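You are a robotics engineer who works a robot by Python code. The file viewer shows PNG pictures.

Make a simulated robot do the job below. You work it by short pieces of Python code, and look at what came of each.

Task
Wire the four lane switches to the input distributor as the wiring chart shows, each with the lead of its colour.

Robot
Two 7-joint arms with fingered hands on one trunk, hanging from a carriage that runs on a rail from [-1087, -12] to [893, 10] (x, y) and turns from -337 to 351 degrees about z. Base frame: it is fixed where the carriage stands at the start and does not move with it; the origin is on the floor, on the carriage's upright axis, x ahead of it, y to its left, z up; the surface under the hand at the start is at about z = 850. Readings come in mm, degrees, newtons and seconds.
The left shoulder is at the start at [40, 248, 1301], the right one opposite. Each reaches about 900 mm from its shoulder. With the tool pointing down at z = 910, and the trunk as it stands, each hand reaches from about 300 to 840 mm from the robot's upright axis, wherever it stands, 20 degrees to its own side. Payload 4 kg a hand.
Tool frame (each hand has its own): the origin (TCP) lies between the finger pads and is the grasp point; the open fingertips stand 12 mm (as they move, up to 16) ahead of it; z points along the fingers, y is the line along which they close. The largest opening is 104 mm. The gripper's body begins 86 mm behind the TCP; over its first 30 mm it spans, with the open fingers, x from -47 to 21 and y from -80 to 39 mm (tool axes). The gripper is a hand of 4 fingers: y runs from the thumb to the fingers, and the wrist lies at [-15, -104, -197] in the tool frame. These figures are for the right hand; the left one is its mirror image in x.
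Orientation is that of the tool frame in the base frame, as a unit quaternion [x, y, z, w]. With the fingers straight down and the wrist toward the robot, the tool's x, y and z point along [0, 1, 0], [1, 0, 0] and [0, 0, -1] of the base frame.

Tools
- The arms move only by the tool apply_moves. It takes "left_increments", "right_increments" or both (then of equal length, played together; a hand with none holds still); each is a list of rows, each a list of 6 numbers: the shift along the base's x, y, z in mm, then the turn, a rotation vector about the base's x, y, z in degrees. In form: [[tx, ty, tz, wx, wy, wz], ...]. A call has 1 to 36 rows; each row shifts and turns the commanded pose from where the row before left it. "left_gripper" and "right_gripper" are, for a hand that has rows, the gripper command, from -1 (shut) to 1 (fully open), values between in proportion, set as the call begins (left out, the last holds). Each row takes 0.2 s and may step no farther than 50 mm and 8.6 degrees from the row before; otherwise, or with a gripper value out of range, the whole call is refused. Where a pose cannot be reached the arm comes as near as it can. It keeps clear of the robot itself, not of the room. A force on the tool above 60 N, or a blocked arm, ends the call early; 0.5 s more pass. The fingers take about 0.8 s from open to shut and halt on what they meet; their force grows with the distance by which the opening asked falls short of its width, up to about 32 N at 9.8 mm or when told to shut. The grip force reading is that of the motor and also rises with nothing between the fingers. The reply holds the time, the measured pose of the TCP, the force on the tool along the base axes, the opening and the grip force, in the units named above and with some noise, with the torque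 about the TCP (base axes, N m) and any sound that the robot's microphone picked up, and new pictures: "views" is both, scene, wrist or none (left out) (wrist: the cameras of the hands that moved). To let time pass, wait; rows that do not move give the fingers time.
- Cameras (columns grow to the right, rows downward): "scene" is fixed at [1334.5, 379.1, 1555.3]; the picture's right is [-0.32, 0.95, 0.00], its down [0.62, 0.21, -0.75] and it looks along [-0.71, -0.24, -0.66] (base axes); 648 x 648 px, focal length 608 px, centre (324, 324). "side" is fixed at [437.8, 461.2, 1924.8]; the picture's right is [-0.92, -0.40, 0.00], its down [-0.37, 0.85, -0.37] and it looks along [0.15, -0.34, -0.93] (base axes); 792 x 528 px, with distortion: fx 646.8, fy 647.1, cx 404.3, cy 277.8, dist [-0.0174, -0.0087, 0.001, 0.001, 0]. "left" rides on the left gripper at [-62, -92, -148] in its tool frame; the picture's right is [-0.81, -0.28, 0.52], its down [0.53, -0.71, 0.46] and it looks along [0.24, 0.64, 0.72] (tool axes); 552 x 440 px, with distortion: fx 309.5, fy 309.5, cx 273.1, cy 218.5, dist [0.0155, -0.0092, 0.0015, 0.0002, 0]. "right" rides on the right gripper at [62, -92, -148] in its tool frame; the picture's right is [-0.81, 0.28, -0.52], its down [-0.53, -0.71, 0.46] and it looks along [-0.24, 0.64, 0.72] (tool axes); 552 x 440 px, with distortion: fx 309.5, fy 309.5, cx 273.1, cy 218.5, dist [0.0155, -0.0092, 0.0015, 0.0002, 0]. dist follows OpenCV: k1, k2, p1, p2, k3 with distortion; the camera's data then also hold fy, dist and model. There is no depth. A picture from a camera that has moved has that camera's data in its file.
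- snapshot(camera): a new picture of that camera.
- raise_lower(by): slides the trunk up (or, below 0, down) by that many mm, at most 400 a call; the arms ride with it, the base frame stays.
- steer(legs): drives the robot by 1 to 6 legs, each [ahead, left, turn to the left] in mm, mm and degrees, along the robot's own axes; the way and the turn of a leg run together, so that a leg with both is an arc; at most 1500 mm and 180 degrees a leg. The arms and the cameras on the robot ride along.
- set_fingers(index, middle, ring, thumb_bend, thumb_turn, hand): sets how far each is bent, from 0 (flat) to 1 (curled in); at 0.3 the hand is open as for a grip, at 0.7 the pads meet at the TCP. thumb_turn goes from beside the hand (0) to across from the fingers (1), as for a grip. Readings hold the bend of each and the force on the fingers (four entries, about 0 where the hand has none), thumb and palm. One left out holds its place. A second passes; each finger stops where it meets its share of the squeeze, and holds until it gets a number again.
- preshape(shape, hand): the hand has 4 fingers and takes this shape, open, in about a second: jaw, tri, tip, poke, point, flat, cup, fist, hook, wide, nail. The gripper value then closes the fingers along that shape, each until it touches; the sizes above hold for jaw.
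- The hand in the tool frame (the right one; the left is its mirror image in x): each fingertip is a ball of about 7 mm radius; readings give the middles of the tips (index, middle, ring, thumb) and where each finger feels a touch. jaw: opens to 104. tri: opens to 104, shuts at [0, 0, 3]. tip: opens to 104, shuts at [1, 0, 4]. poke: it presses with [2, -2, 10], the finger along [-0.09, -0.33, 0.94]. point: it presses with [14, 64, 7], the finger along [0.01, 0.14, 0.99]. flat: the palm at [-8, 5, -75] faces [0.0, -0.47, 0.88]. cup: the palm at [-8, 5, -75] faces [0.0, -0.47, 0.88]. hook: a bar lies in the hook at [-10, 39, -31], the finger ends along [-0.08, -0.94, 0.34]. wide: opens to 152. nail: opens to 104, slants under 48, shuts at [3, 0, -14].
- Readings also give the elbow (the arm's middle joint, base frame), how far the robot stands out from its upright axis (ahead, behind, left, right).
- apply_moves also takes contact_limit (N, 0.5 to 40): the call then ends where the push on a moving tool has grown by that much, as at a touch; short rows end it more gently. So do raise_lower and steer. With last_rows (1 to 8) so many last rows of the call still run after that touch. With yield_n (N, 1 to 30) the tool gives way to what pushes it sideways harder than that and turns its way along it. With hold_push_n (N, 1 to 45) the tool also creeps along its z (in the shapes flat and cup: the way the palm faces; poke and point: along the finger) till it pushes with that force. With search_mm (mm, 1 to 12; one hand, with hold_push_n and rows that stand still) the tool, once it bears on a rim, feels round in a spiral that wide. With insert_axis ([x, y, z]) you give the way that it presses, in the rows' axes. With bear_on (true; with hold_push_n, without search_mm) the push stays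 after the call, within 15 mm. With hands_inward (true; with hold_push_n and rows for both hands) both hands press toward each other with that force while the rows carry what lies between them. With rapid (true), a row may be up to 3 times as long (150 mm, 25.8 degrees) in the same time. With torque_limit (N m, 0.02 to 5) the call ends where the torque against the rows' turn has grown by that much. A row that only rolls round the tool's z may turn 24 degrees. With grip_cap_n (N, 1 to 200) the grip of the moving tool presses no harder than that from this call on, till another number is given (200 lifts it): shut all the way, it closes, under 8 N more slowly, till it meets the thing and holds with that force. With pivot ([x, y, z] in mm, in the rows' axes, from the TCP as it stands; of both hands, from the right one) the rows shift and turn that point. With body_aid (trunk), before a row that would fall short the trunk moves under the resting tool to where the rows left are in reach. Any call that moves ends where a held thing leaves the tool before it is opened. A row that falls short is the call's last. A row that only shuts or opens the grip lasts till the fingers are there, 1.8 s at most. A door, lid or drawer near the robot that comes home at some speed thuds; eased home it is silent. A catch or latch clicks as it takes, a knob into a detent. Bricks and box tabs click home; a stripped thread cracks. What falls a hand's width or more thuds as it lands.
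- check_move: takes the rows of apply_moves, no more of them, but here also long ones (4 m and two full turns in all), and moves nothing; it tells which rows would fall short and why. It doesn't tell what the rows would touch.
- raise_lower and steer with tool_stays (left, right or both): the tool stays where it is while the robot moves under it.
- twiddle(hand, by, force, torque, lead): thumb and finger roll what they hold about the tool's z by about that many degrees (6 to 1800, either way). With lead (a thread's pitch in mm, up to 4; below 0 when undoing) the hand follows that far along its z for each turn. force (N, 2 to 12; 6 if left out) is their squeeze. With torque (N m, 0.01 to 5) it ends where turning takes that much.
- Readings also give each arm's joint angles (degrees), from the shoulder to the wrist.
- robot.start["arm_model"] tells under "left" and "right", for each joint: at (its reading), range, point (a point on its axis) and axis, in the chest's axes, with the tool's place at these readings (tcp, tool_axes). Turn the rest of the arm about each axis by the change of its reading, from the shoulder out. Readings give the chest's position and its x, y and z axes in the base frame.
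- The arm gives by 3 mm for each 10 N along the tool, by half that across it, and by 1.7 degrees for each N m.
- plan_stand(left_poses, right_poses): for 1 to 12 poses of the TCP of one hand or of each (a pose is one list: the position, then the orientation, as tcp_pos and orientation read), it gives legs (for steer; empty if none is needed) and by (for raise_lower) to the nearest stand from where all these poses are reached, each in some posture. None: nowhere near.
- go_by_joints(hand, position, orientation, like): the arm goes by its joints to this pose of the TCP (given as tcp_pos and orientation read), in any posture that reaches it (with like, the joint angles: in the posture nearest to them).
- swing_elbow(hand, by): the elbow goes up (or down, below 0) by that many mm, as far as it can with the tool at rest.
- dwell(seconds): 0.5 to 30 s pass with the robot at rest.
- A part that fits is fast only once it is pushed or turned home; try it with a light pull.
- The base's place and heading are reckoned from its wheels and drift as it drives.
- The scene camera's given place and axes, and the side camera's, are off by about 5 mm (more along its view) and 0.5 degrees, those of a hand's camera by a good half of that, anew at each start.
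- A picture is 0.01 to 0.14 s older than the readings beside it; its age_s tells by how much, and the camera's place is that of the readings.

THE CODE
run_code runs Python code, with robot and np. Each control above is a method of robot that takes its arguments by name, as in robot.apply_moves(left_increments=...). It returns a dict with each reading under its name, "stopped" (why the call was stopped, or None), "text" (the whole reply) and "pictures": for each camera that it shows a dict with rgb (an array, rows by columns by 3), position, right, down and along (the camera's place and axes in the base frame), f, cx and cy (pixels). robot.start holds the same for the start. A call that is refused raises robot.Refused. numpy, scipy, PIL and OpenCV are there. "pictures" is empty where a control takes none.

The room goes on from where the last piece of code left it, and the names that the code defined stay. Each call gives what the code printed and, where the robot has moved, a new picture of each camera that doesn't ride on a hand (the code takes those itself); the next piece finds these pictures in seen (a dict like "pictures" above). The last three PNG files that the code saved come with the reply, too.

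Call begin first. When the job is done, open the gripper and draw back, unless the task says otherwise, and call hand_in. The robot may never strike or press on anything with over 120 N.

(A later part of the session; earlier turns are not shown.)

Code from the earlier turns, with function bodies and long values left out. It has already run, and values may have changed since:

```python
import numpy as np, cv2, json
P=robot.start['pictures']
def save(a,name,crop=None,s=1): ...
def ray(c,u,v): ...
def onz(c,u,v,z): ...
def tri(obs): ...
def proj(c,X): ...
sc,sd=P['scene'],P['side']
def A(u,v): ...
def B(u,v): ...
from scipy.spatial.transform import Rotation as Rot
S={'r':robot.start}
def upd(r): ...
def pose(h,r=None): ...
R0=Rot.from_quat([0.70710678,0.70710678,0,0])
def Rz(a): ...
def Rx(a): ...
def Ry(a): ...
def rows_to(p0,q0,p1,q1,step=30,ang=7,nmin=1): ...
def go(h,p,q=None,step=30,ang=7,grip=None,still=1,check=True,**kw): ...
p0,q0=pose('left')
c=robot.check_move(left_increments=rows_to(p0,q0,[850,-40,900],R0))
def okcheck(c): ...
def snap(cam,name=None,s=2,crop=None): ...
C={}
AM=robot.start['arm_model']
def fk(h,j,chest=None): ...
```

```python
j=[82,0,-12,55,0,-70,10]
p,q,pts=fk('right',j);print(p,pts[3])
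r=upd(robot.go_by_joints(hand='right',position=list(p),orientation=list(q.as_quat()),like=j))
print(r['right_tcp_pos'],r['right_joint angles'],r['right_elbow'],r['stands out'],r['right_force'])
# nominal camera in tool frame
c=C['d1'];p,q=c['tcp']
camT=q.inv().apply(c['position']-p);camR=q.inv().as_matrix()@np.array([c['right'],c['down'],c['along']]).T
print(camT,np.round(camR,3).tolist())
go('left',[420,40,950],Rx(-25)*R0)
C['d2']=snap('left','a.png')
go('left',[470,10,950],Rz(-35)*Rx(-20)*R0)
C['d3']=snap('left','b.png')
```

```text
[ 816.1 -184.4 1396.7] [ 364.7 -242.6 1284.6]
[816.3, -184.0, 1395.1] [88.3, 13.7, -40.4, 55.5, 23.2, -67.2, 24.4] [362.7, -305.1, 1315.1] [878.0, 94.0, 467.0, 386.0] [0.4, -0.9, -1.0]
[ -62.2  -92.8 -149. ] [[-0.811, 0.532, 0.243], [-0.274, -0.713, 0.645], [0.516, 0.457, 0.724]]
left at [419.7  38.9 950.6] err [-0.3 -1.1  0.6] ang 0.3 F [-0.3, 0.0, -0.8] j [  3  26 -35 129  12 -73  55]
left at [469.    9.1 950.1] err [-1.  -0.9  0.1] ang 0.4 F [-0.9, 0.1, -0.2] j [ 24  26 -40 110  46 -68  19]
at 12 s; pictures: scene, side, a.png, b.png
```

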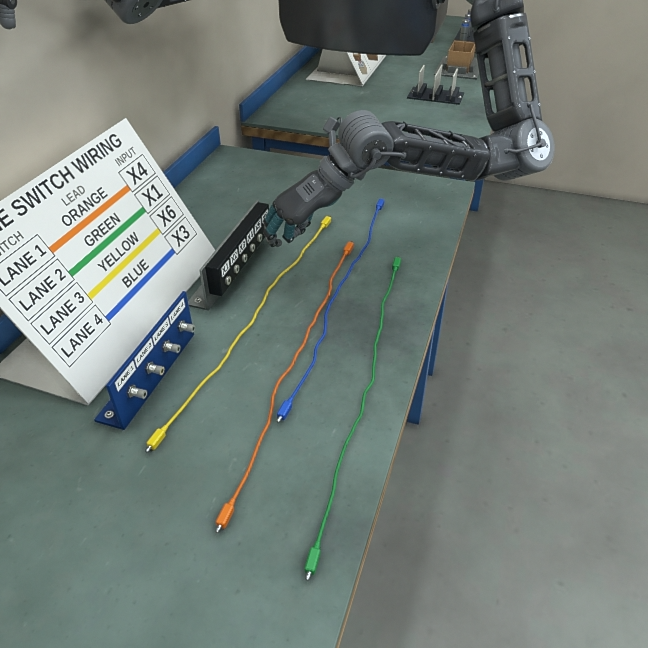

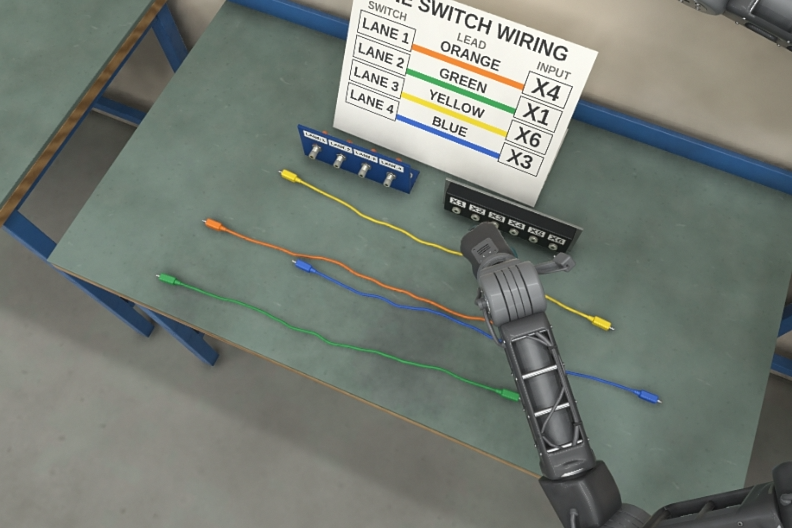

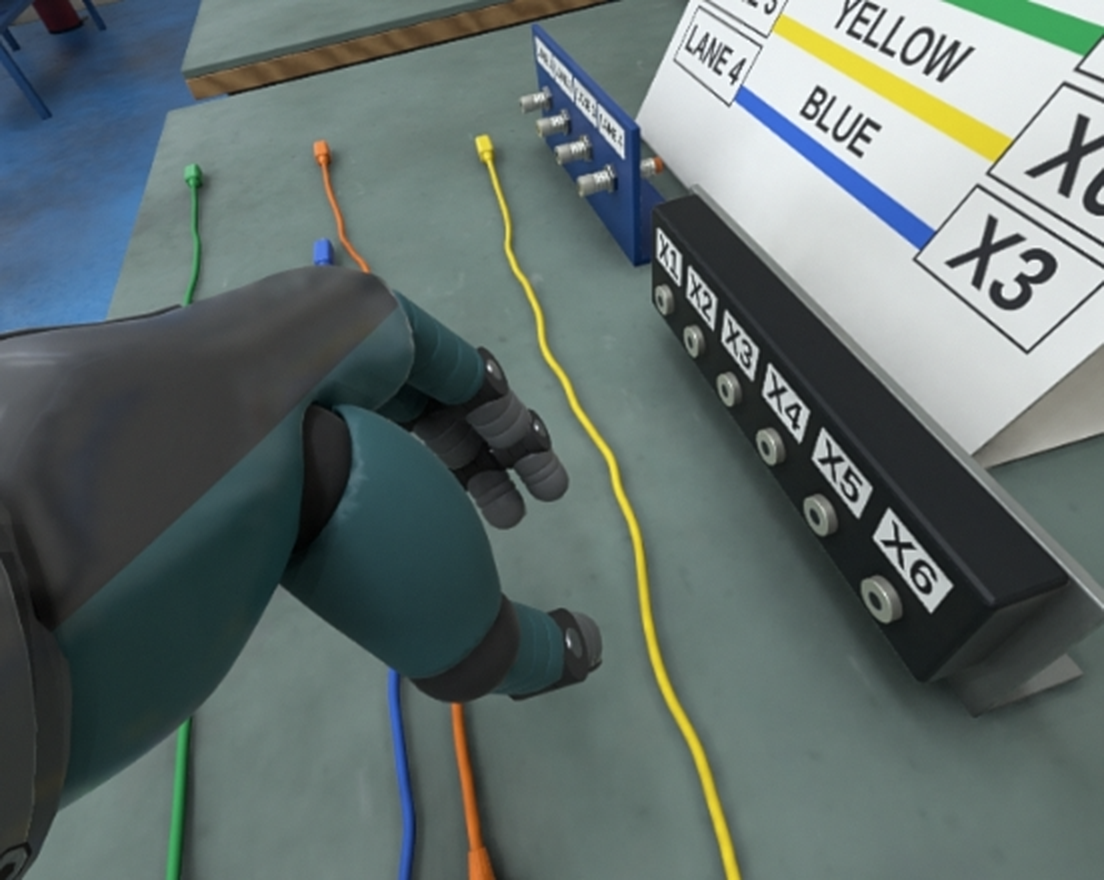

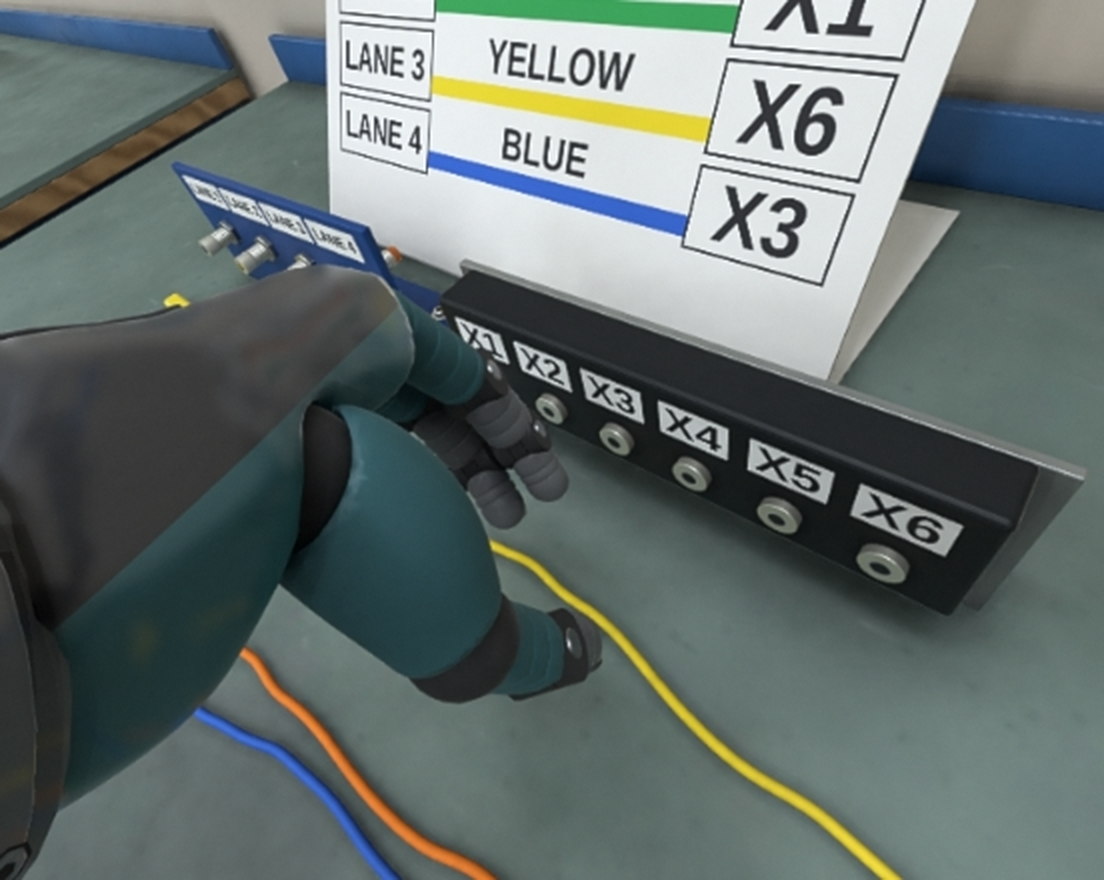

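```python
r=upd(robot.swing_elbow(hand='right',by=-30));print(r['right_elbow'],r['stands out'],r['right_joint angles'])
views=[('d4',[520,20,940],Rz(-70)*R0),('d5',[560,30,960],Rz(-85)*Rx(-15)*Ry(-15)*R0),('d6',[500,0,930],Rz(-50)*Ry(-25)*R0),('d7',[430,60,920],Rz(-20)*Rx(-10)*R0),('d8',[420,20,930],Rz(10)*Rx(-40)*R0),('d9',[470,60,1000],Rz(-40)*Ry(15)*R0)]
for n,p,q in views:
    try:
        go('left',p,q,still=3)
        C[n]=snap('left')
    except RuntimeError as e: print(n,e)
ims=[C[n]['rgb'] for n,_,_ in views if n in C]
while len(ims)<6: ims.append(ims[0]*0)
save(np.vstack([np.hstack(ims[:3]),np.hstack(ims[3:])]),'a.png')
```

```text
[362.3, -260.4, 1287.2] [879.0, 94.0, 453.0, 327.0] [82.6, 3.9, -18.9, 55.6, 6.2, -69.9, 13.5]
left at [522.1  21.8 937.4] err [ 2.1  1.8 -2.6] ang 0.3 F [0.3, 0.5, -0.2] j [ 39  25 -49  94  60 -69 -24]
left at [560.5  28.7 961.7] err [ 0.5 -1.3  1.7] ang 0.3 F [-0.4, -0.2, -0.4] j [ 45  17 -40  67  89 -78 -53]
left at [497.9   1.3 929.2] err [-2.1  1.3 -0.8] ang 0.4 F [0.7, -0.9, -0.6] j [ 12  25 -37 110  39 -42 -11]
left at [431.3  57.4 918.5] err [ 1.3 -2.6 -1.5] ang 0.3 F [0.2, -0.3, -0.5] j [  3  19 -30 123  16 -76  21]
left at [420.1  22.  931.8] err [0.1 2.  1.8] ang 0.3 F [-1.0, -0.9, 0.3] j [-13  12 -25 127   7 -57  52]
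left at [ 470.6   59.6 1000.4] err [ 0.6 -0.4  0.4] ang 0.6 F [-0.5, -0.8, 0.1] j [  34   19  -39  110   37 -100   10]
at 26 s; pictures: scene, side, a.png
```

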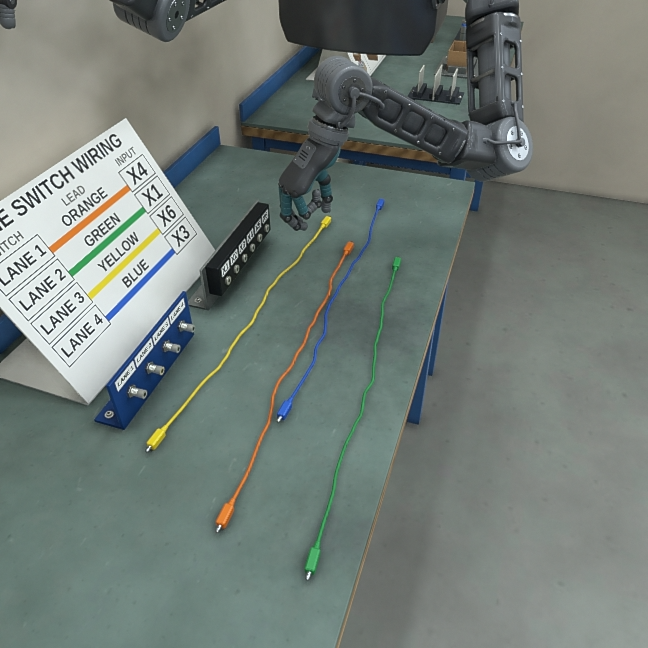

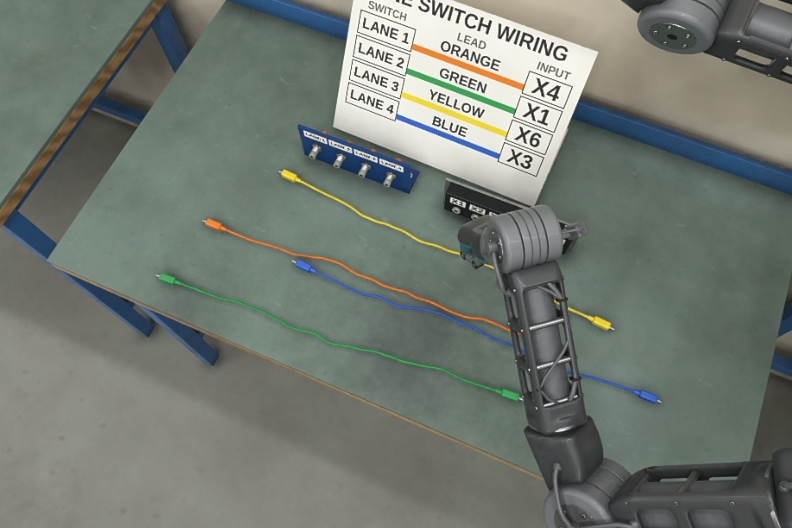

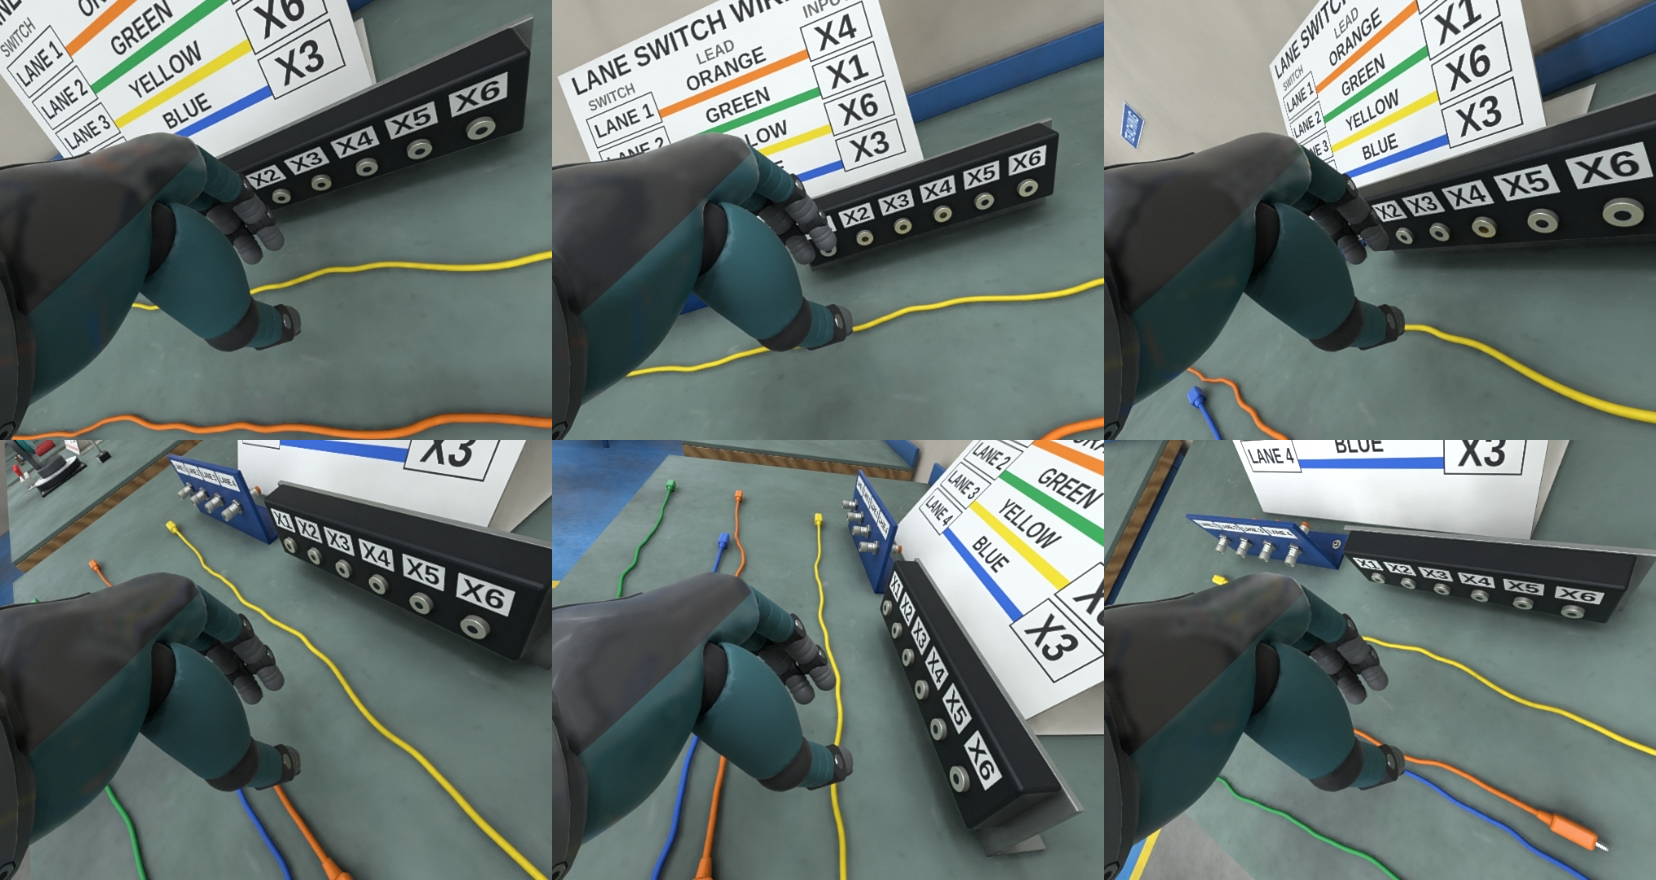

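```python
from scipy import ndimage as ndi
from scipy.optimize import least_squares
X0={f'X{i+1}':np.array([566.3-36*i,-66.3,903.5]) for i in range(6)}
def findhole(c,X,rad_mm=7.5,win=9):
    uv=proj(c,X)[0]; dist=np.linalg.norm(X-c['position']); rp=rad_mm*c['f']/dist
    if not(12<uv[0]<540 and 12<uv[1]<428): return None
    g=c['rgb'].astype(float).mean(2);k=6;h=int(rp+win)+2
    x0,y0=int(uv[0])-h,int(uv[1])-h
    pad=np.pad(g,60,mode='edge')[y0+60:y0+60+2*h+1,x0+60:x0+60+2*h+1]
    up=cv2.resize(pad,None,fx=k,fy=k,interpolation=cv2.INTER_CUBIC)
    # grey-level hole filling
    from scipy.ndimage import grey_erosion
    seed=up.copy();seed[1:-1,1:-1]=up.max()
    for _ in range(400):
        n=np.maximum(grey_erosion(seed,size=3),up)
        if np.array_equal(n,seed):break
        seed=n
    d=seed-up
    lab,nl=ndi.label(d>12)
    best=None
    for i in range(1,nl+1):
        m=lab==i;mx=d[m].max();m2=m&(d>mx*0.4)
        cy,cx=ndi.center_of_mass(d*m2)
        p=np.array([x0+(cx+.5)/k-.5,y0+(cy+.5)/k-.5]);e=np.linalg.norm(p-uv)
        if e<win and (best is None or e<best[0]) and mx>20:best=(e,p,mx)
    return None if best is None else best[1]
OBS=[];tiles=[]
for n in sorted(C):
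    if n[0]!='d':continue
    row=[]
    for s,X in X0.items():
        p=findhole(C[n],X)
        t=np.zeros((120,120,3),np.uint8)
        if p is not None:
            OBS.append((n,s,p))
            M=np.array([[4,0,60-4*p[0]],[0,4,60-4*p[1]]],float)
            t=cv2.warpAffine(C[n]['rgb'],M,(120,120),flags=cv2.INTER_CUBIC);cv2.drawMarker(t,(60,60),(255,0,0),0,7,1)
        row.append(t)
    tiles.append(np.hstack(row))
save(np.vstack(tiles),'a.png')
for s in X0: print(s,*tri([(C[n],*p) for n,ss,p in OBS if ss==s]))
```

```text
X1 [579.  -64.6 896.2] [1.7, 1.1, 1.2, 1.2, 0.4]
X2 [541.7 -65.  896.4] [1.7, 1.1, 1.1, 1.3, 0.4]
X3 [497.7 -60.4 903.6] [0.4, 0.9, 1.2]
X4 [-202.2  465.3 1748.3] [0.0]
Traceback (most recent call last):
  File "code9", line 42, in <module>
    for s in X0: print(s,*tri([(C[n],*p) for n,ss,p in OBS if ss==s]))
                          ~~~^^^^^^^^^^^^^^^^^^^^^^^^^^^^^^^^^^^^^^^^
  File "code2", line 14, in tri
    x=np.linalg.solve(A,b)
numpy.linalg.LinAlgError: Singular matrix
at 26 s; pictures: a.png
```

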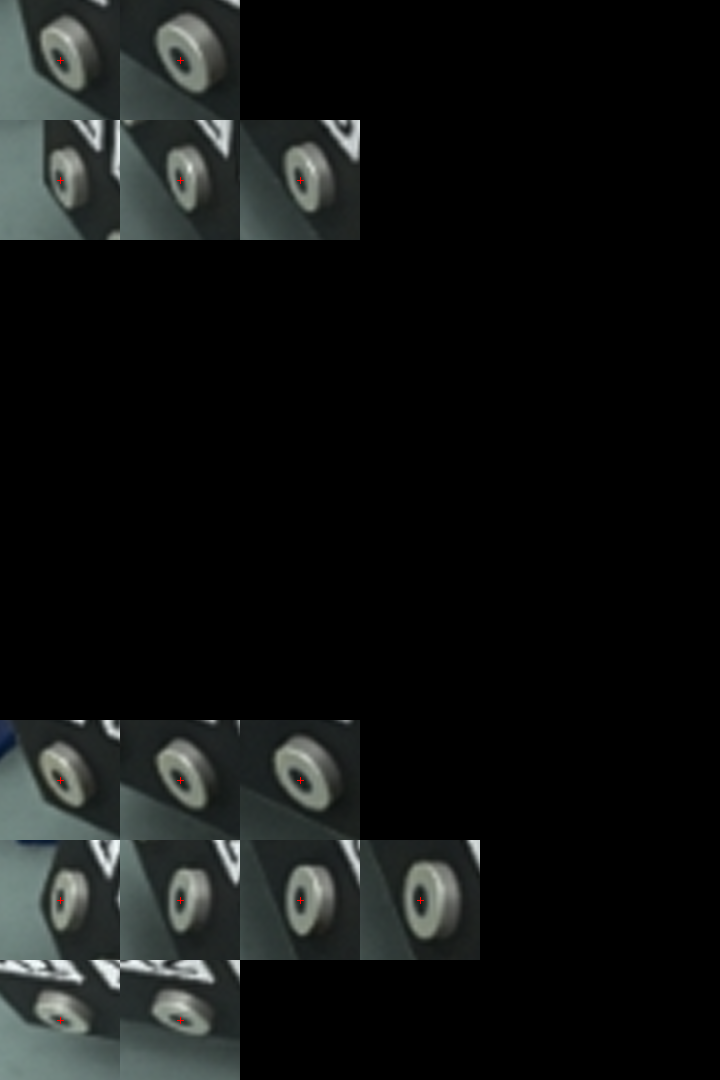

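```python
x6,e=tri([(C['d3'],440.5,283.5),(C['d4'],481,130),(C['d5'],1028-552,188),(C['d6'],1622-1104,213),(C['d7'],473,628-440),(C['d8'],957-552,778-440)]);print(x6,e)
x3,e=tri([(C['d3'],307,220),(C['d4'],321,184),(C['d5'],903-552,227),(C['d6'],1439-1104,232),(C['d7'],342,569-440)]);print(x3,e)
X0={f'X{i+1}':x3+(x6-x3)*(i-2)/3 for i in range(6)}
OBS=[];tiles=[]
for n in sorted(C):
    if n[0]!='d':continue
    row=[]
    for s,X in X0.items():
        p=findhole(C[n],X,win=10)
        t=np.zeros((120,120,3),np.uint8)
        if p is not None:
            OBS.append((n,s,p))
            M=np.array([[4,0,60-4*p[0]],[0,4,60-4*p[1]]],float)
            t=cv2.warpAffine(C[n]['rgb'],M,(120,120),flags=cv2.INTER_CUBIC);cv2.drawMarker(t,(60,60),(255,0,0),0,7,1)
        row.append(t)
    tiles.append(np.hstack(row))
save(np.vstack(tiles),'a.png')
for s in X0: print(s,*tri([(C[n],*p) for n,ss,p in OBS if ss==s]))
```

```text
[393.7 -67.4 898.2] [0.9, 1.8, 1.2, 0.2, 0.3, 2.0]
[503.8 -65.8 899.9] [0.8, 1.6, 0.1, 0.3, 0.7]
X1 [576.7 -63.7 898.4] [1.4, 1.4, 1.4, 0.6, 1.8, 0.9]
X2 [539.9 -64.2 899.3] [1.2, 1.9, 0.7, 2.8, 1.6, 0.5, 0.3, 2.4, 0.8]
X3 [503.4 -64.7 899.1] [1.2, 1.9, 0.6, 2.7, 1.5, 0.4, 0.2, 2.3, 0.8]
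X4 [467.  -65.1 898.7] [1.2, 2.0, 0.5, 2.7, 1.5, 0.3, 0.2, 2.2, 0.9]
X5 [430.4 -65.5 898.5] [1.8, 0.3, 2.7, 1.6, 0.1, 0.2, 2.0, 0.8]
X6 [393.7 -66.  898.1] [1.9, 0.3, 2.7, 1.7, 0.3, 0.3, 1.9, 0.9]
at 26 s; pictures: a.png
```

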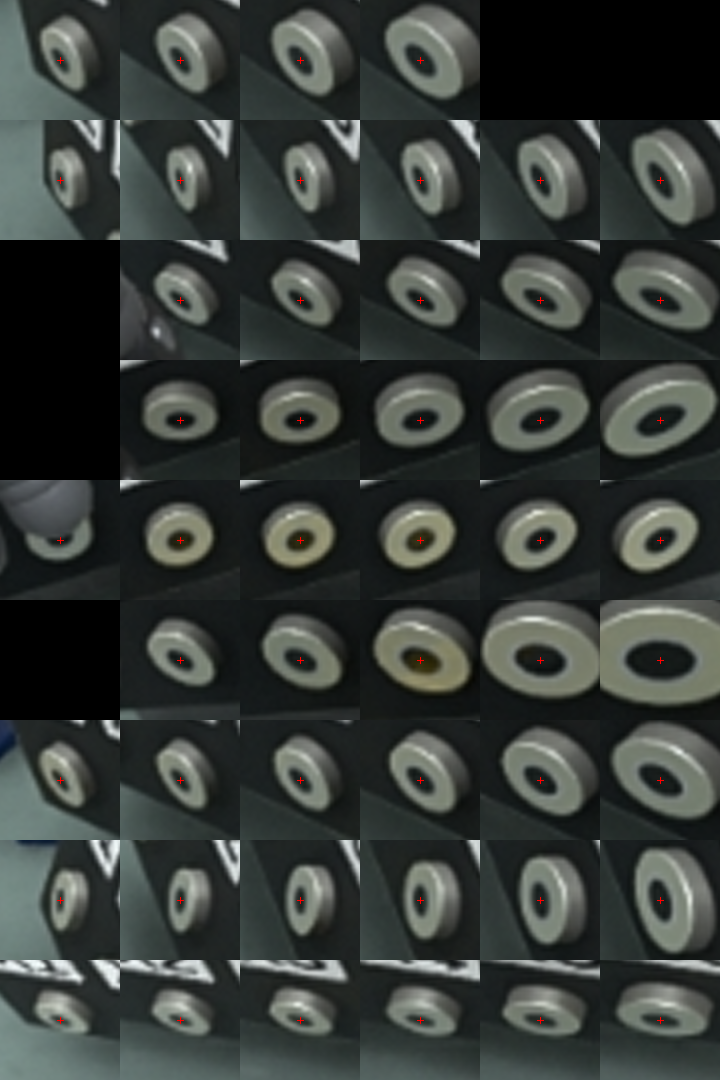

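```python
OBS=[o for o in OBS if not(o[0]=='d5' and o[1]=='X1')]
def corr(c,par,extra=None):
    Rm=np.array([c['right'],c['down'],c['along']]).T
    U,_,Vt=np.linalg.svd(Rm);Rm=U@Vt
    pos=np.array(c['position'])+Rm@par[:3]
    Rm=Rm@Rot.from_rotvec(np.radians(par[3:6])).as_matrix()
    if extra is not None:
        pos=pos+extra[:3];Rm=Rot.from_rotvec(np.radians(extra[3:])).as_matrix()@Rm
    d=dict(c);d.update(position=pos,right=Rm[:,0],down=Rm[:,1],along=Rm[:,2]);return d
names=sorted({o[0] for o in OBS})
def res(x,sp=0.6,sa=0.12):
    par=x[:6];Xs=x[6:24].reshape(6,3);ex=x[24:].reshape(-1,6)
    cs={n:corr(C[n],par,ex[i]) for i,n in enumerate(names)}
    out=[(proj(cs[n],Xs[int(s[1])-1])[0]-p)/0.25 for n,s,p in OBS]
    return np.r_[np.concatenate(out),par[:3]/3,par[3:]/0.35,(ex[:,:3]/sp).ravel(),(ex[:,3:]/sa).ravel()]
x0=np.r_[np.zeros(6),np.array(list(X0.values())).ravel(),np.zeros(6*len(names))]
so=least_squares(res,x0)
cov=np.linalg.inv(so.jac.T@so.jac);sig=np.sqrt(np.diag(cov))
np.set_printoptions(precision=2)
print(so.x[:6],sig[:6]);print(so.x[6:24].reshape(6,3),sig[6:9]);print(so.x[24:].reshape(-1,6));print(np.std(so.fun[:2*len(OBS)])*.25)
for n in names:
    c=C[n];p,q=c['tcp'];print(n,q.inv().apply(c['position']-p))
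rs=[robot.dwell(seconds=0.5) for _ in range(6)]
print(np.array([r['left_tcp_pos'] for r in rs]),[r['left_orientation'] for r in rs])
print(np.array([robot.snapshot(camera='left')['pictures']['left']['position'] for _ in range(5)]))
```

```text
[ 2.32  0.67  2.38  0.2   0.18 -0.08] [0.87 0.95 1.27 0.18 0.16 0.22]
[[574.14 -65.22 898.8 ]
 [537.52 -65.43 899.11]
 [501.34 -65.72 899.  ]
 [465.2  -65.98 898.85]
 [429.   -66.42 898.59]
 [392.76 -66.8  898.39]] [1.29 0.84 1.46]
[[-0.11  0.48 -0.1   0.08 -0.03  0.02]
 [-0.08 -0.3   0.16 -0.06  0.03  0.02]
 [ 0.06  0.06 -0.36  0.04  0.02 -0.01]
 [-0.32  0.77  0.04  0.09  0.04 -0.  ]
 [ 0.03 -0.   -0.31  0.05 -0.02  0.01]
 [ 0.2  -0.5   0.28 -0.07  0.01  0.02]
 [ 0.55 -0.12 -0.18  0.   -0.05 -0.05]
 [-0.43  0.13  0.33 -0.01 -0.02  0.  ]
 [ 0.1  -0.52  0.15 -0.11 -0.02 -0.04]]
0.04756732940293117
d1 [ -62.19  -92.81 -148.96]
d2 [ -61.79  -94.04 -149.08]
d3 [ -63.37  -92.93 -148.19]
d4 [ -61.91  -89.81 -148.74]
d5 [ -62.19  -91.5  -148.98]
d6 [ -63.09  -92.73 -147.85]
d7 [ -62.42  -94.68 -148.17]
d8 [ -61.92  -93.26 -147.04]
d9 [ -62.55  -93.2  -147.53]
[[ 470.5   59.5 1000.4]
 [ 470.4   59.5 1000.3]
 [ 470.5   59.5 1000.4]
 [ 470.5   59.5 1000.4]
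 [ 470.4   59.5 1000.4]
 [ 470.4   59.5 1000.4]] [[0.898, 0.419, -0.056, -0.122], [0.898, 0.42, -0.056, -0.121], [0.898, 0.42, -0.056, -0.121], [0.898, 0.42, -0.056, -0.121], [0.898, 0.42, -0.056, -0.121], [0.898, 0.42, -0.056, -0.121]]
[[ 391.8   43.8 1167.4]
 [ 391.8   43.8 1167.4]
 [ 391.8   43.8 1167.4]
 [ 391.8   43.8 1167.4]
 [ 391.8   43.8 1167.4]]
at 29 s; pictures: scene, side
```

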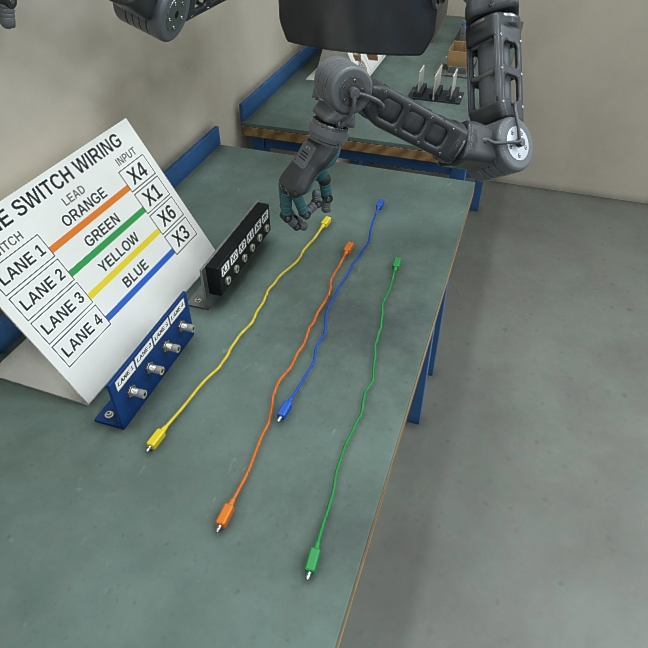

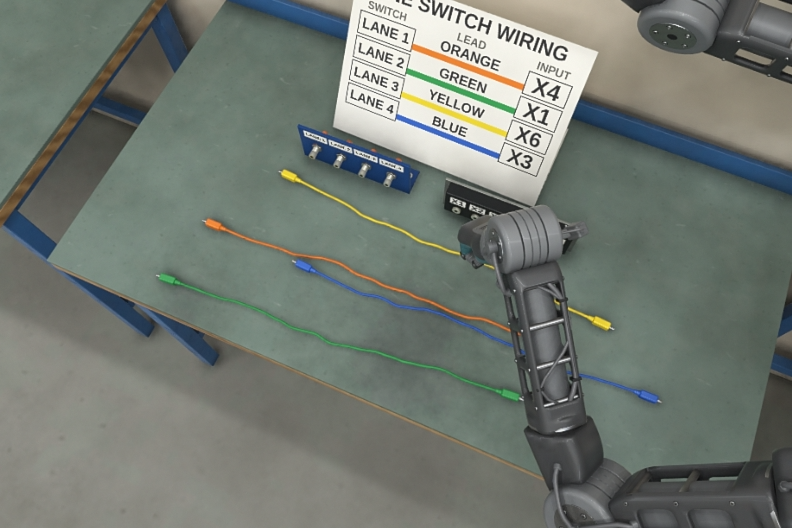

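```python
CAL=so.x[:6].copy()
XS={f'X{i+1}':so.x[6+3*i:9+3*i].copy() for i in range(6)}
camTn=np.mean([C[n]['tcp'][1].inv().apply(C[n]['position']-C[n]['tcp'][0]) for n in names],0)
camRn=Rot.from_matrix([C[n]['tcp'][1].inv().as_matrix()@np.array([C[n]['right'],C[n]['down'],C[n]['along']]).T for n in names]).mean()
print(camTn,camRn.as_matrix())
def tcp_from_cam(c):
    q=Rot.from_matrix(np.array([c['right'],c['down'],c['along']]).T)*camRn.inv()
    return np.array(c['position'])-q.apply(camTn),q
def lsnap(name=None,s=2,crop=None):
    c=snap('left',name,s,crop); d=corr(c,CAL); d['raw']=c; d['tc']=tcp_from_cam(c); return d
for n,p,q in [('p1',[400,110,910],Rz(-90)*R0),('p2',[400,60,900],Rz(-130)*R0),('p3',[400,140,900],Rz(-40)*R0)]:
    go('left',p,q,still=3)
    C[n]=lsnap(n+'.png'); print('cam tcp',C[n]['tc'][0],'fk',fk('left',S['r']['left_joint angles'])[0])
```

```text
[ -62.38  -92.77 -148.28] [[-0.81  0.53  0.24]
 [-0.28 -0.71  0.64]
 [ 0.52  0.46  0.72]]
left at [398.2 110.8 908. ] err [-1.8  0.8 -2. ] ang 0.3 F [0.9, 1.0, 0.2] j [ 16  38 -34 114  68 -77 -48]
cam tcp [397.44 109.79 908.92] fk [398.1  108.39 907.52]
left at [402.3  59.2 902.6] err [ 2.3 -0.8  2.6] ang 0.2 F [0.7, 0.1, 0.8] j [ 33  25 -47  96  78 -95 -79]
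cam tcp [401.95  57.24 901.7 ] fk [402.93  56.76 902.78]
left at [399.2 139.7 898.8] err [-0.8 -0.3 -1.2] ang 0.4 F [-0.3, -0.4, -0.1] j [ -3  37 -25 127  32 -68   1]
cam tcp [398.47 139.83 897.45] fk [398.62 139.78 897.39]
at 36 s; pictures: scene, side, p1.png, p2.png, p3.png
```

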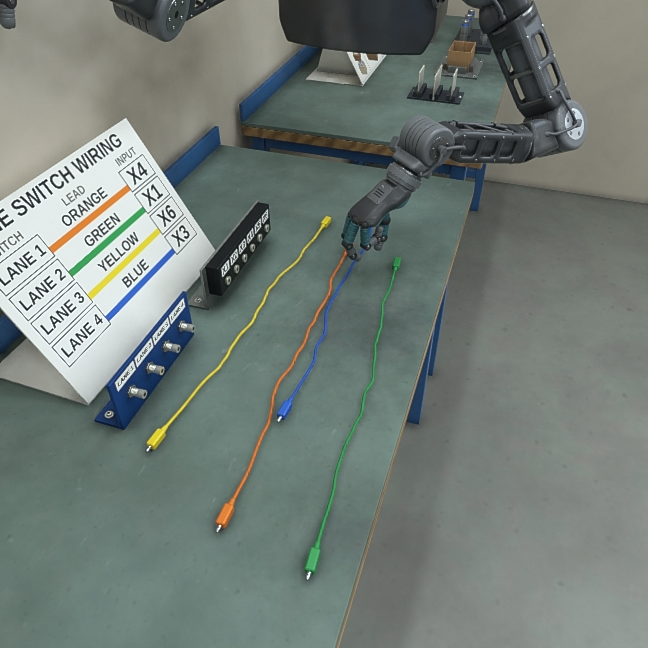

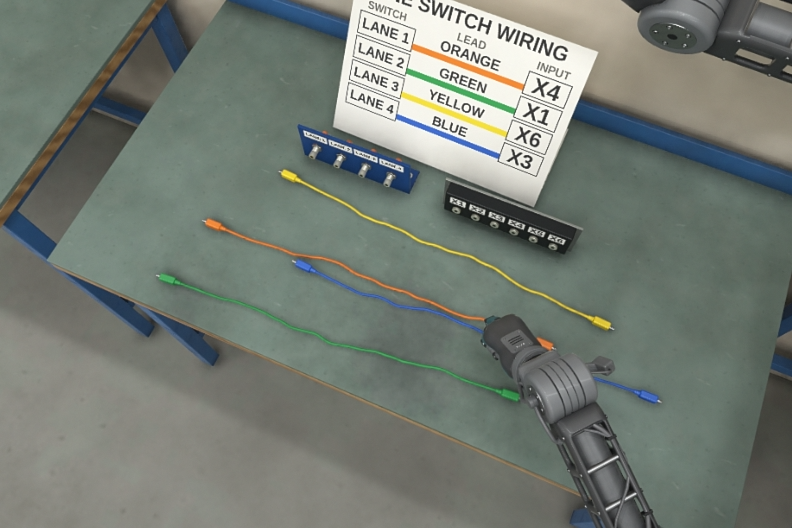

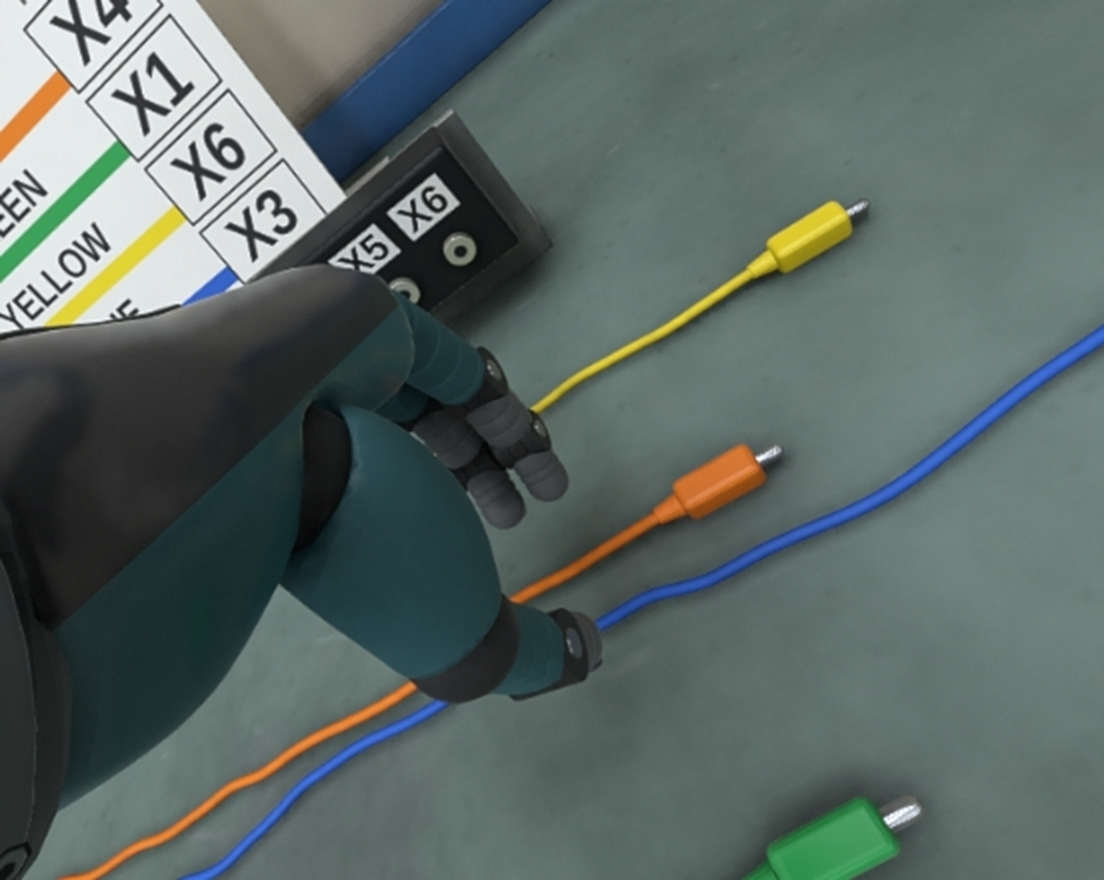

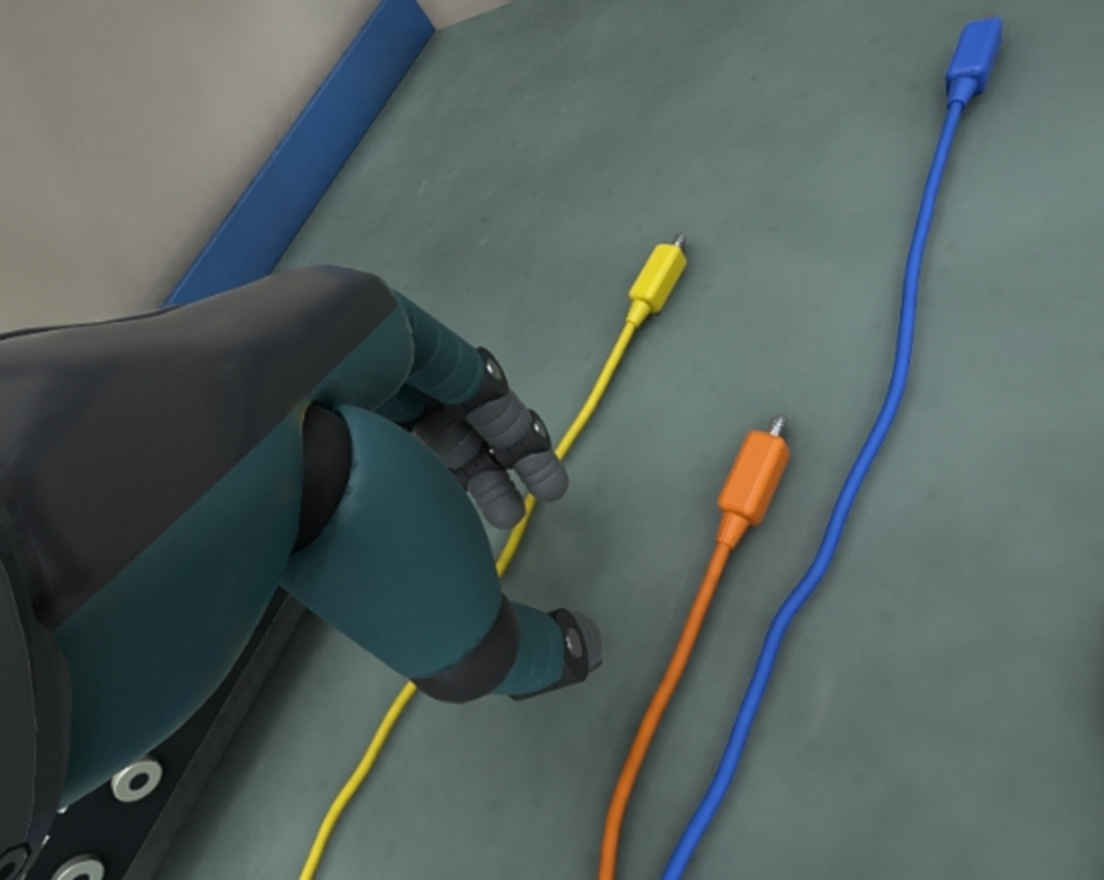

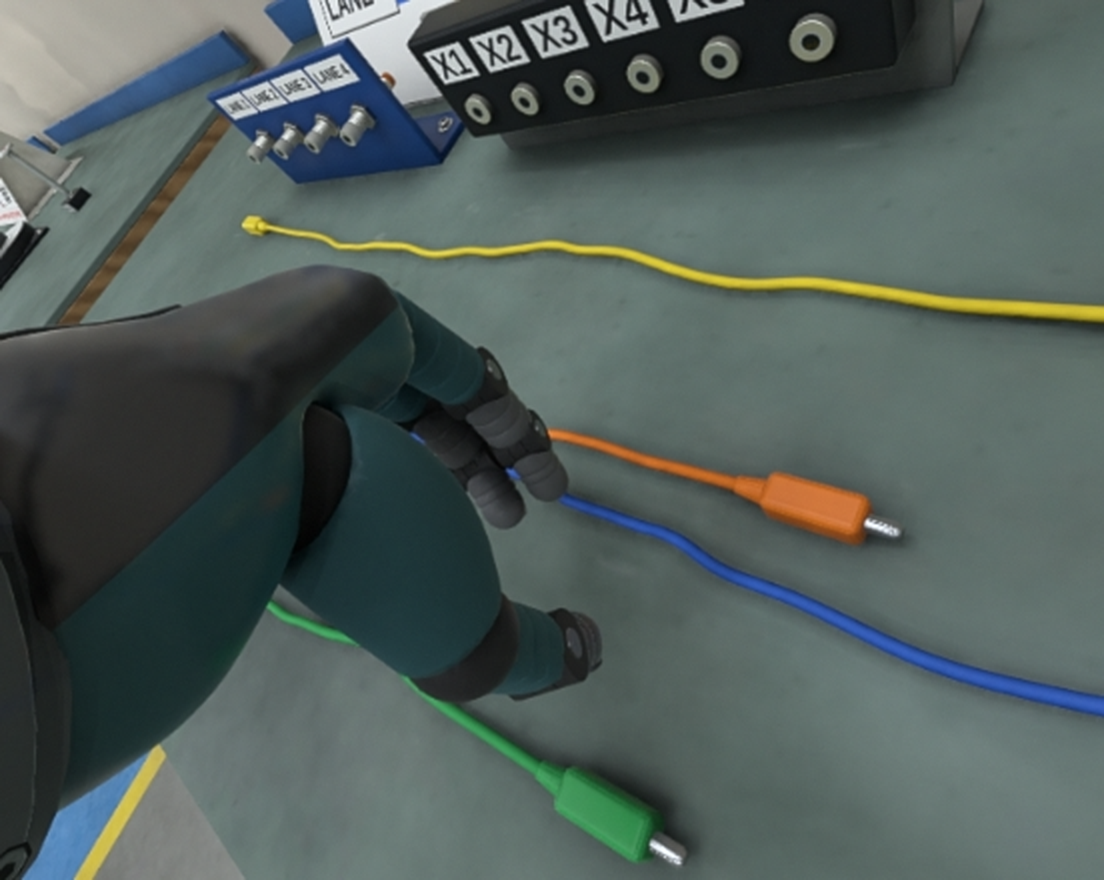

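```python
def zoom(c,uv,h=40,k=8,grid=True):
    u0,v0=int(uv[0])-h,int(uv[1])-h
    M=np.array([[k,0,-k*u0+k/2-.5],[0,k,-k*v0+k/2-.5]],float)
    t=cv2.warpAffine(c['rgb'],M,(2*h*k,2*h*k),flags=cv2.INTER_CUBIC)
    if grid:
        for u in range((u0//10+1)*10,u0+2*h,10):
            x=int((u-u0+.5)*k);cv2.line(t,(x,0),(x,6),(255,255,255));cv2.putText(t,str(u),(x-12,18),0,.35,(255,255,255))
        for v in range((v0//10+1)*10,v0+2*h,10):
            y=int((v-v0+.5)*k);cv2.line(t,(0,y),(6,y),(255,255,255));cv2.putText(t,str(v),(8,y+4),0,.35,(255,255,255))
    return t,(lambda p:(np.atleast_2d(p)-[u0,v0]+.5)*k-.5)
save(np.hstack([zoom(C['p1'],(360,240),45,6)[0],zoom(C['p2'],(377,240),45,6)[0],zoom(C['p3'],(410,254),45,6)[0]]),'a.png')
print(tri([(C['p1'],390,225.3),(C['p2'],390,208.7),(C['p3'],450,265.5)]))
print(tri([(C['p1'],328,257.5),(C['p2'],362,271),(C['p3'],367.5,241.5)]))
```

```text
(array([322.32,  88.34, 854.44]), [0.3, 0.4, 0.4])
(array([370.53,  88.46, 858.17]), [0.6, 0.2, 0.8])
at 36 s; pictures: a.png
```

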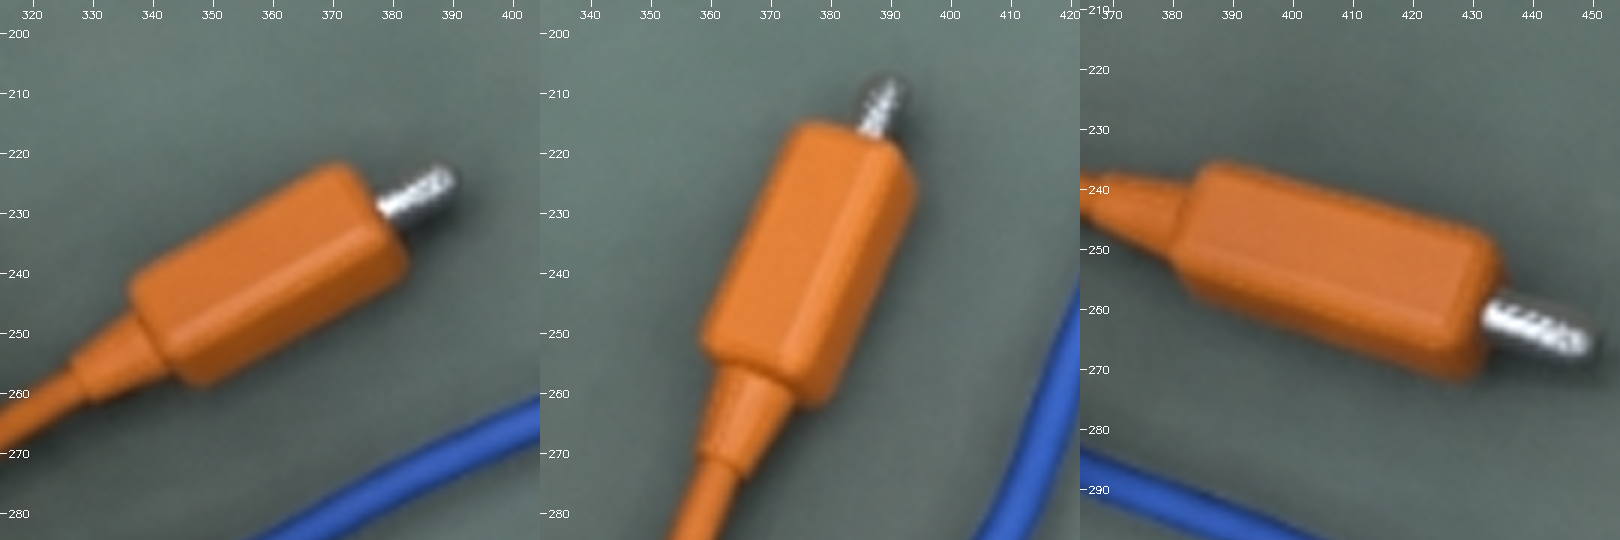

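```python
HUE={'o':12,'y':27,'g':68,'b':110}
def cscore(rgb,col):
    f=rgb.astype(np.float32);R_,G_,B_=f[...,0],f[...,1],f[...,2]
    hsv=cv2.cvtColor(rgb,cv2.COLOR_RGB2HSV).astype(np.float32)
    dh=np.abs((hsv[...,0]-HUE[col]+90)%180-90)
    return hsv,dh
def contour(c,col,uv,h=60,k=4):
    u0,v0=int(uv[0])-h,int(uv[1])-h
    M=np.array([[k,0,-k*u0+k/2-.5],[0,k,-k*v0+k/2-.5]],float)
    t=cv2.warpAffine(c['rgb'],M,(2*h*k,2*h*k),flags=cv2.INTER_CUBIC).astype(np.float32)
    R_,G_,B_=t[...,0],t[...,1],t[...,2]
    s={'o':np.minimum(R_-B_,2.0*(R_-G_)+10),'y':np.minimum(R_,G_)-B_-np.maximum(0,R_-G_-25)*3,'g':G_-np.maximum(R_,B_)*.5-np.minimum(R_,B_)*.5-10,'b':B_-G_*.7-R_*.3}[col]
    s=cv2.GaussianBlur(s,(0,0),1.5)
    core=s>{'o':55,'y':55,'g':28,'b':40}[col]
    if core.sum()<20:return np.zeros((0,2))
    inner=cv2.erode(core.astype(np.uint8),np.ones((9,9),np.uint8)).astype(np.float32)
    loc=cv2.GaussianBlur(s*inner,(0,0),5)/(cv2.GaussianBlur(inner,(0,0),5)+1e-6)
    near=cv2.dilate(inner,np.ones((21,21),np.uint8))>0
    m=((s>0.5*loc)&near&(loc>15)).astype(np.uint8)
    cs,_=cv2.findContours(m,cv2.RETR_LIST,cv2.CHAIN_APPROX_NONE)
    if not cs:return np.zeros((0,2))
    p=np.vstack([x[:,0] for x in cs]).astype(float)[::3]
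    p=(p+.5)/k-.5+[u0,v0]
    ok=(p[:,0]>2)&(p[:,0]<c['rgb'].shape[1]-3)&(p[:,1]>2)&(p[:,1]<c['rgb'].shape[0]-3)&(np.abs(p-[u0+h,v0+h]).max(1)<h-2)
    return p[ok]
_s=np.array([[np.cos(a)*np.cos(b),np.sin(a)*np.cos(b),np.sin(b)] for a in np.linspace(0,np.pi/2,4) for b in np.linspace(0,np.pi/2,4)])
_sg=np.array([[i,j,k] for i in(-1,1) for j in(-1,1) for k in(-1,1)])
_c=np.linspace(0,2*np.pi,20,endpoint=False)
def ring(x,r):return np.c_[np.full(20,x),r*np.cos(_c),r*np.sin(_c)]
def parts(D):
    L,W,H,r,cl,r0,r1=D[:7]
    body=np.vstack([g*(np.array([L/2-r,W/2-r,H/2-r])+r*_s) for g in _sg])
    cone=np.vstack([ring(-L/2,r0),ring(-L/2-cl,r1)])
    pin=np.vstack([ring(L/2,2.4),ring(L/2+PINL-1.2,2.4),ring(L/2+PINL,1.2)])
    return body,cone,pin
PINL=10.
def hull(c,pts):
    uv=proj(c,pts);return uv[cv2.convexHull(uv.astype(np.float32),returnPoints=False)[:,0]]
def sdist(H,p):
    a=H;b=np.roll(H,-1,0);d=b-a;l2=(d**2).sum(1)+1e-12
    t=np.clip(((p[:,None]-a)*d).sum(2)/l2,0,1);e=p[:,None]-(a+t[...,None]*d)
    dist=np.sqrt((e**2).sum(2)).min(1)
    cr=d[:,0]*(p[:,None,1]-a[:,1])-d[:,1]*(p[:,None,0]-a[:,0])
    ins=(cr>=-1e-9).all(1)|(cr<=1e-9).all(1)
    return np.where(ins,-dist,dist)
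def prot(x): return Rot.from_euler('ZYX',x[3:6],degrees=True)   # yaw,pitch(+ = nose down),roll
def sil(c,x,D,p):
    b,co,_=parts(D);q=prot(x)
    return np.minimum(sdist(hull(c,q.apply(b)+x[:3]),p),sdist(hull(c,q.apply(co)+x[:3]),p))
def selpts(c,x,D,p,tol):
    d=sil(c,x,D,p);q=prot(x)
    a=proj(c,x[:3])[0];e=proj(c,x[:3]+q.apply([-D[0]/2-D[4]*.7,0,0]))[0]
    t=((p-a)@(e-a))/((e-a)@(e-a))
    return p[(np.abs(d)<tol)&(t<1)]
def overlay(c,x,D,p=None,h=45,k=6):
    t,f=zoom(c,proj(c,x[:3])[0],h,k);q=prot(x)
    for part in parts(D):
        cv2.polylines(t,[np.round(f(hull(c,q.apply(part)+x[:3]))).astype(np.int32)],True,(255,255,255),1,cv2.LINE_AA)
    if p is not None:
        for a in f(p):cv2.circle(t,(int(a[0]),int(a[1])),1,(255,0,255),-1)
    return t
D=np.array([28,14,13,2,10,4,2.7]);x=np.array([346,88.4,856.5,180,0,0.])
cs=[C[n] for n in('p1','p2','p3')]
cp=[contour(c,'o',proj(c,x[:3])[0]) for c in cs]
off=np.zeros((3,2))
for tol in(6,3,2):
    ps=[selpts(c,x,D,p+o,tol)-o for c,p,o in zip(cs,cp,off)]
    f=lambda v:np.r_[np.concatenate([sil(c,v[:6],v[6:13],p+o) for c,p,o in zip(cs,ps,v[13:].reshape(3,2))]),v[13:]*.5]
    s=least_squares(f,np.r_[x,D,off.ravel()],loss='soft_l1',f_scale=.4,diff_step=None,x_scale=1.);x=s.x[:6];D=s.x[6:13];off=s.x[13:].reshape(3,2)
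    print(x,D,off.ravel(),np.std(s.fun))
save(np.hstack([overlay(c,x,D,p) for c,p in zip(cs,ps)]),'a.png')
```

```text
[346.2   89.1  857.27 179.     0.49   1.05] [29.22 12.63 12.58  2.67 22.2   4.53  0.35] [ 0.11  1.19  1.06  0.01 -1.41 -0.73] 0.36064177319923874
[346.12  88.79 856.96 178.7   -0.53   1.15] [29.27 12.66 12.61  2.68 25.54  4.52  0.  ] [ 0.18  0.96  0.79 -0.01 -0.98 -0.95] 0.35371850988605297
[345.97  88.58 856.72 178.61  -0.79   0.99] [29.5  12.65 12.95  2.86 28.7   4.36 -0.  ] [ 0.43  0.72  0.69 -0.21 -0.71 -1.1 ] 0.3061337363586311
at 36 s; pictures: a.png
```

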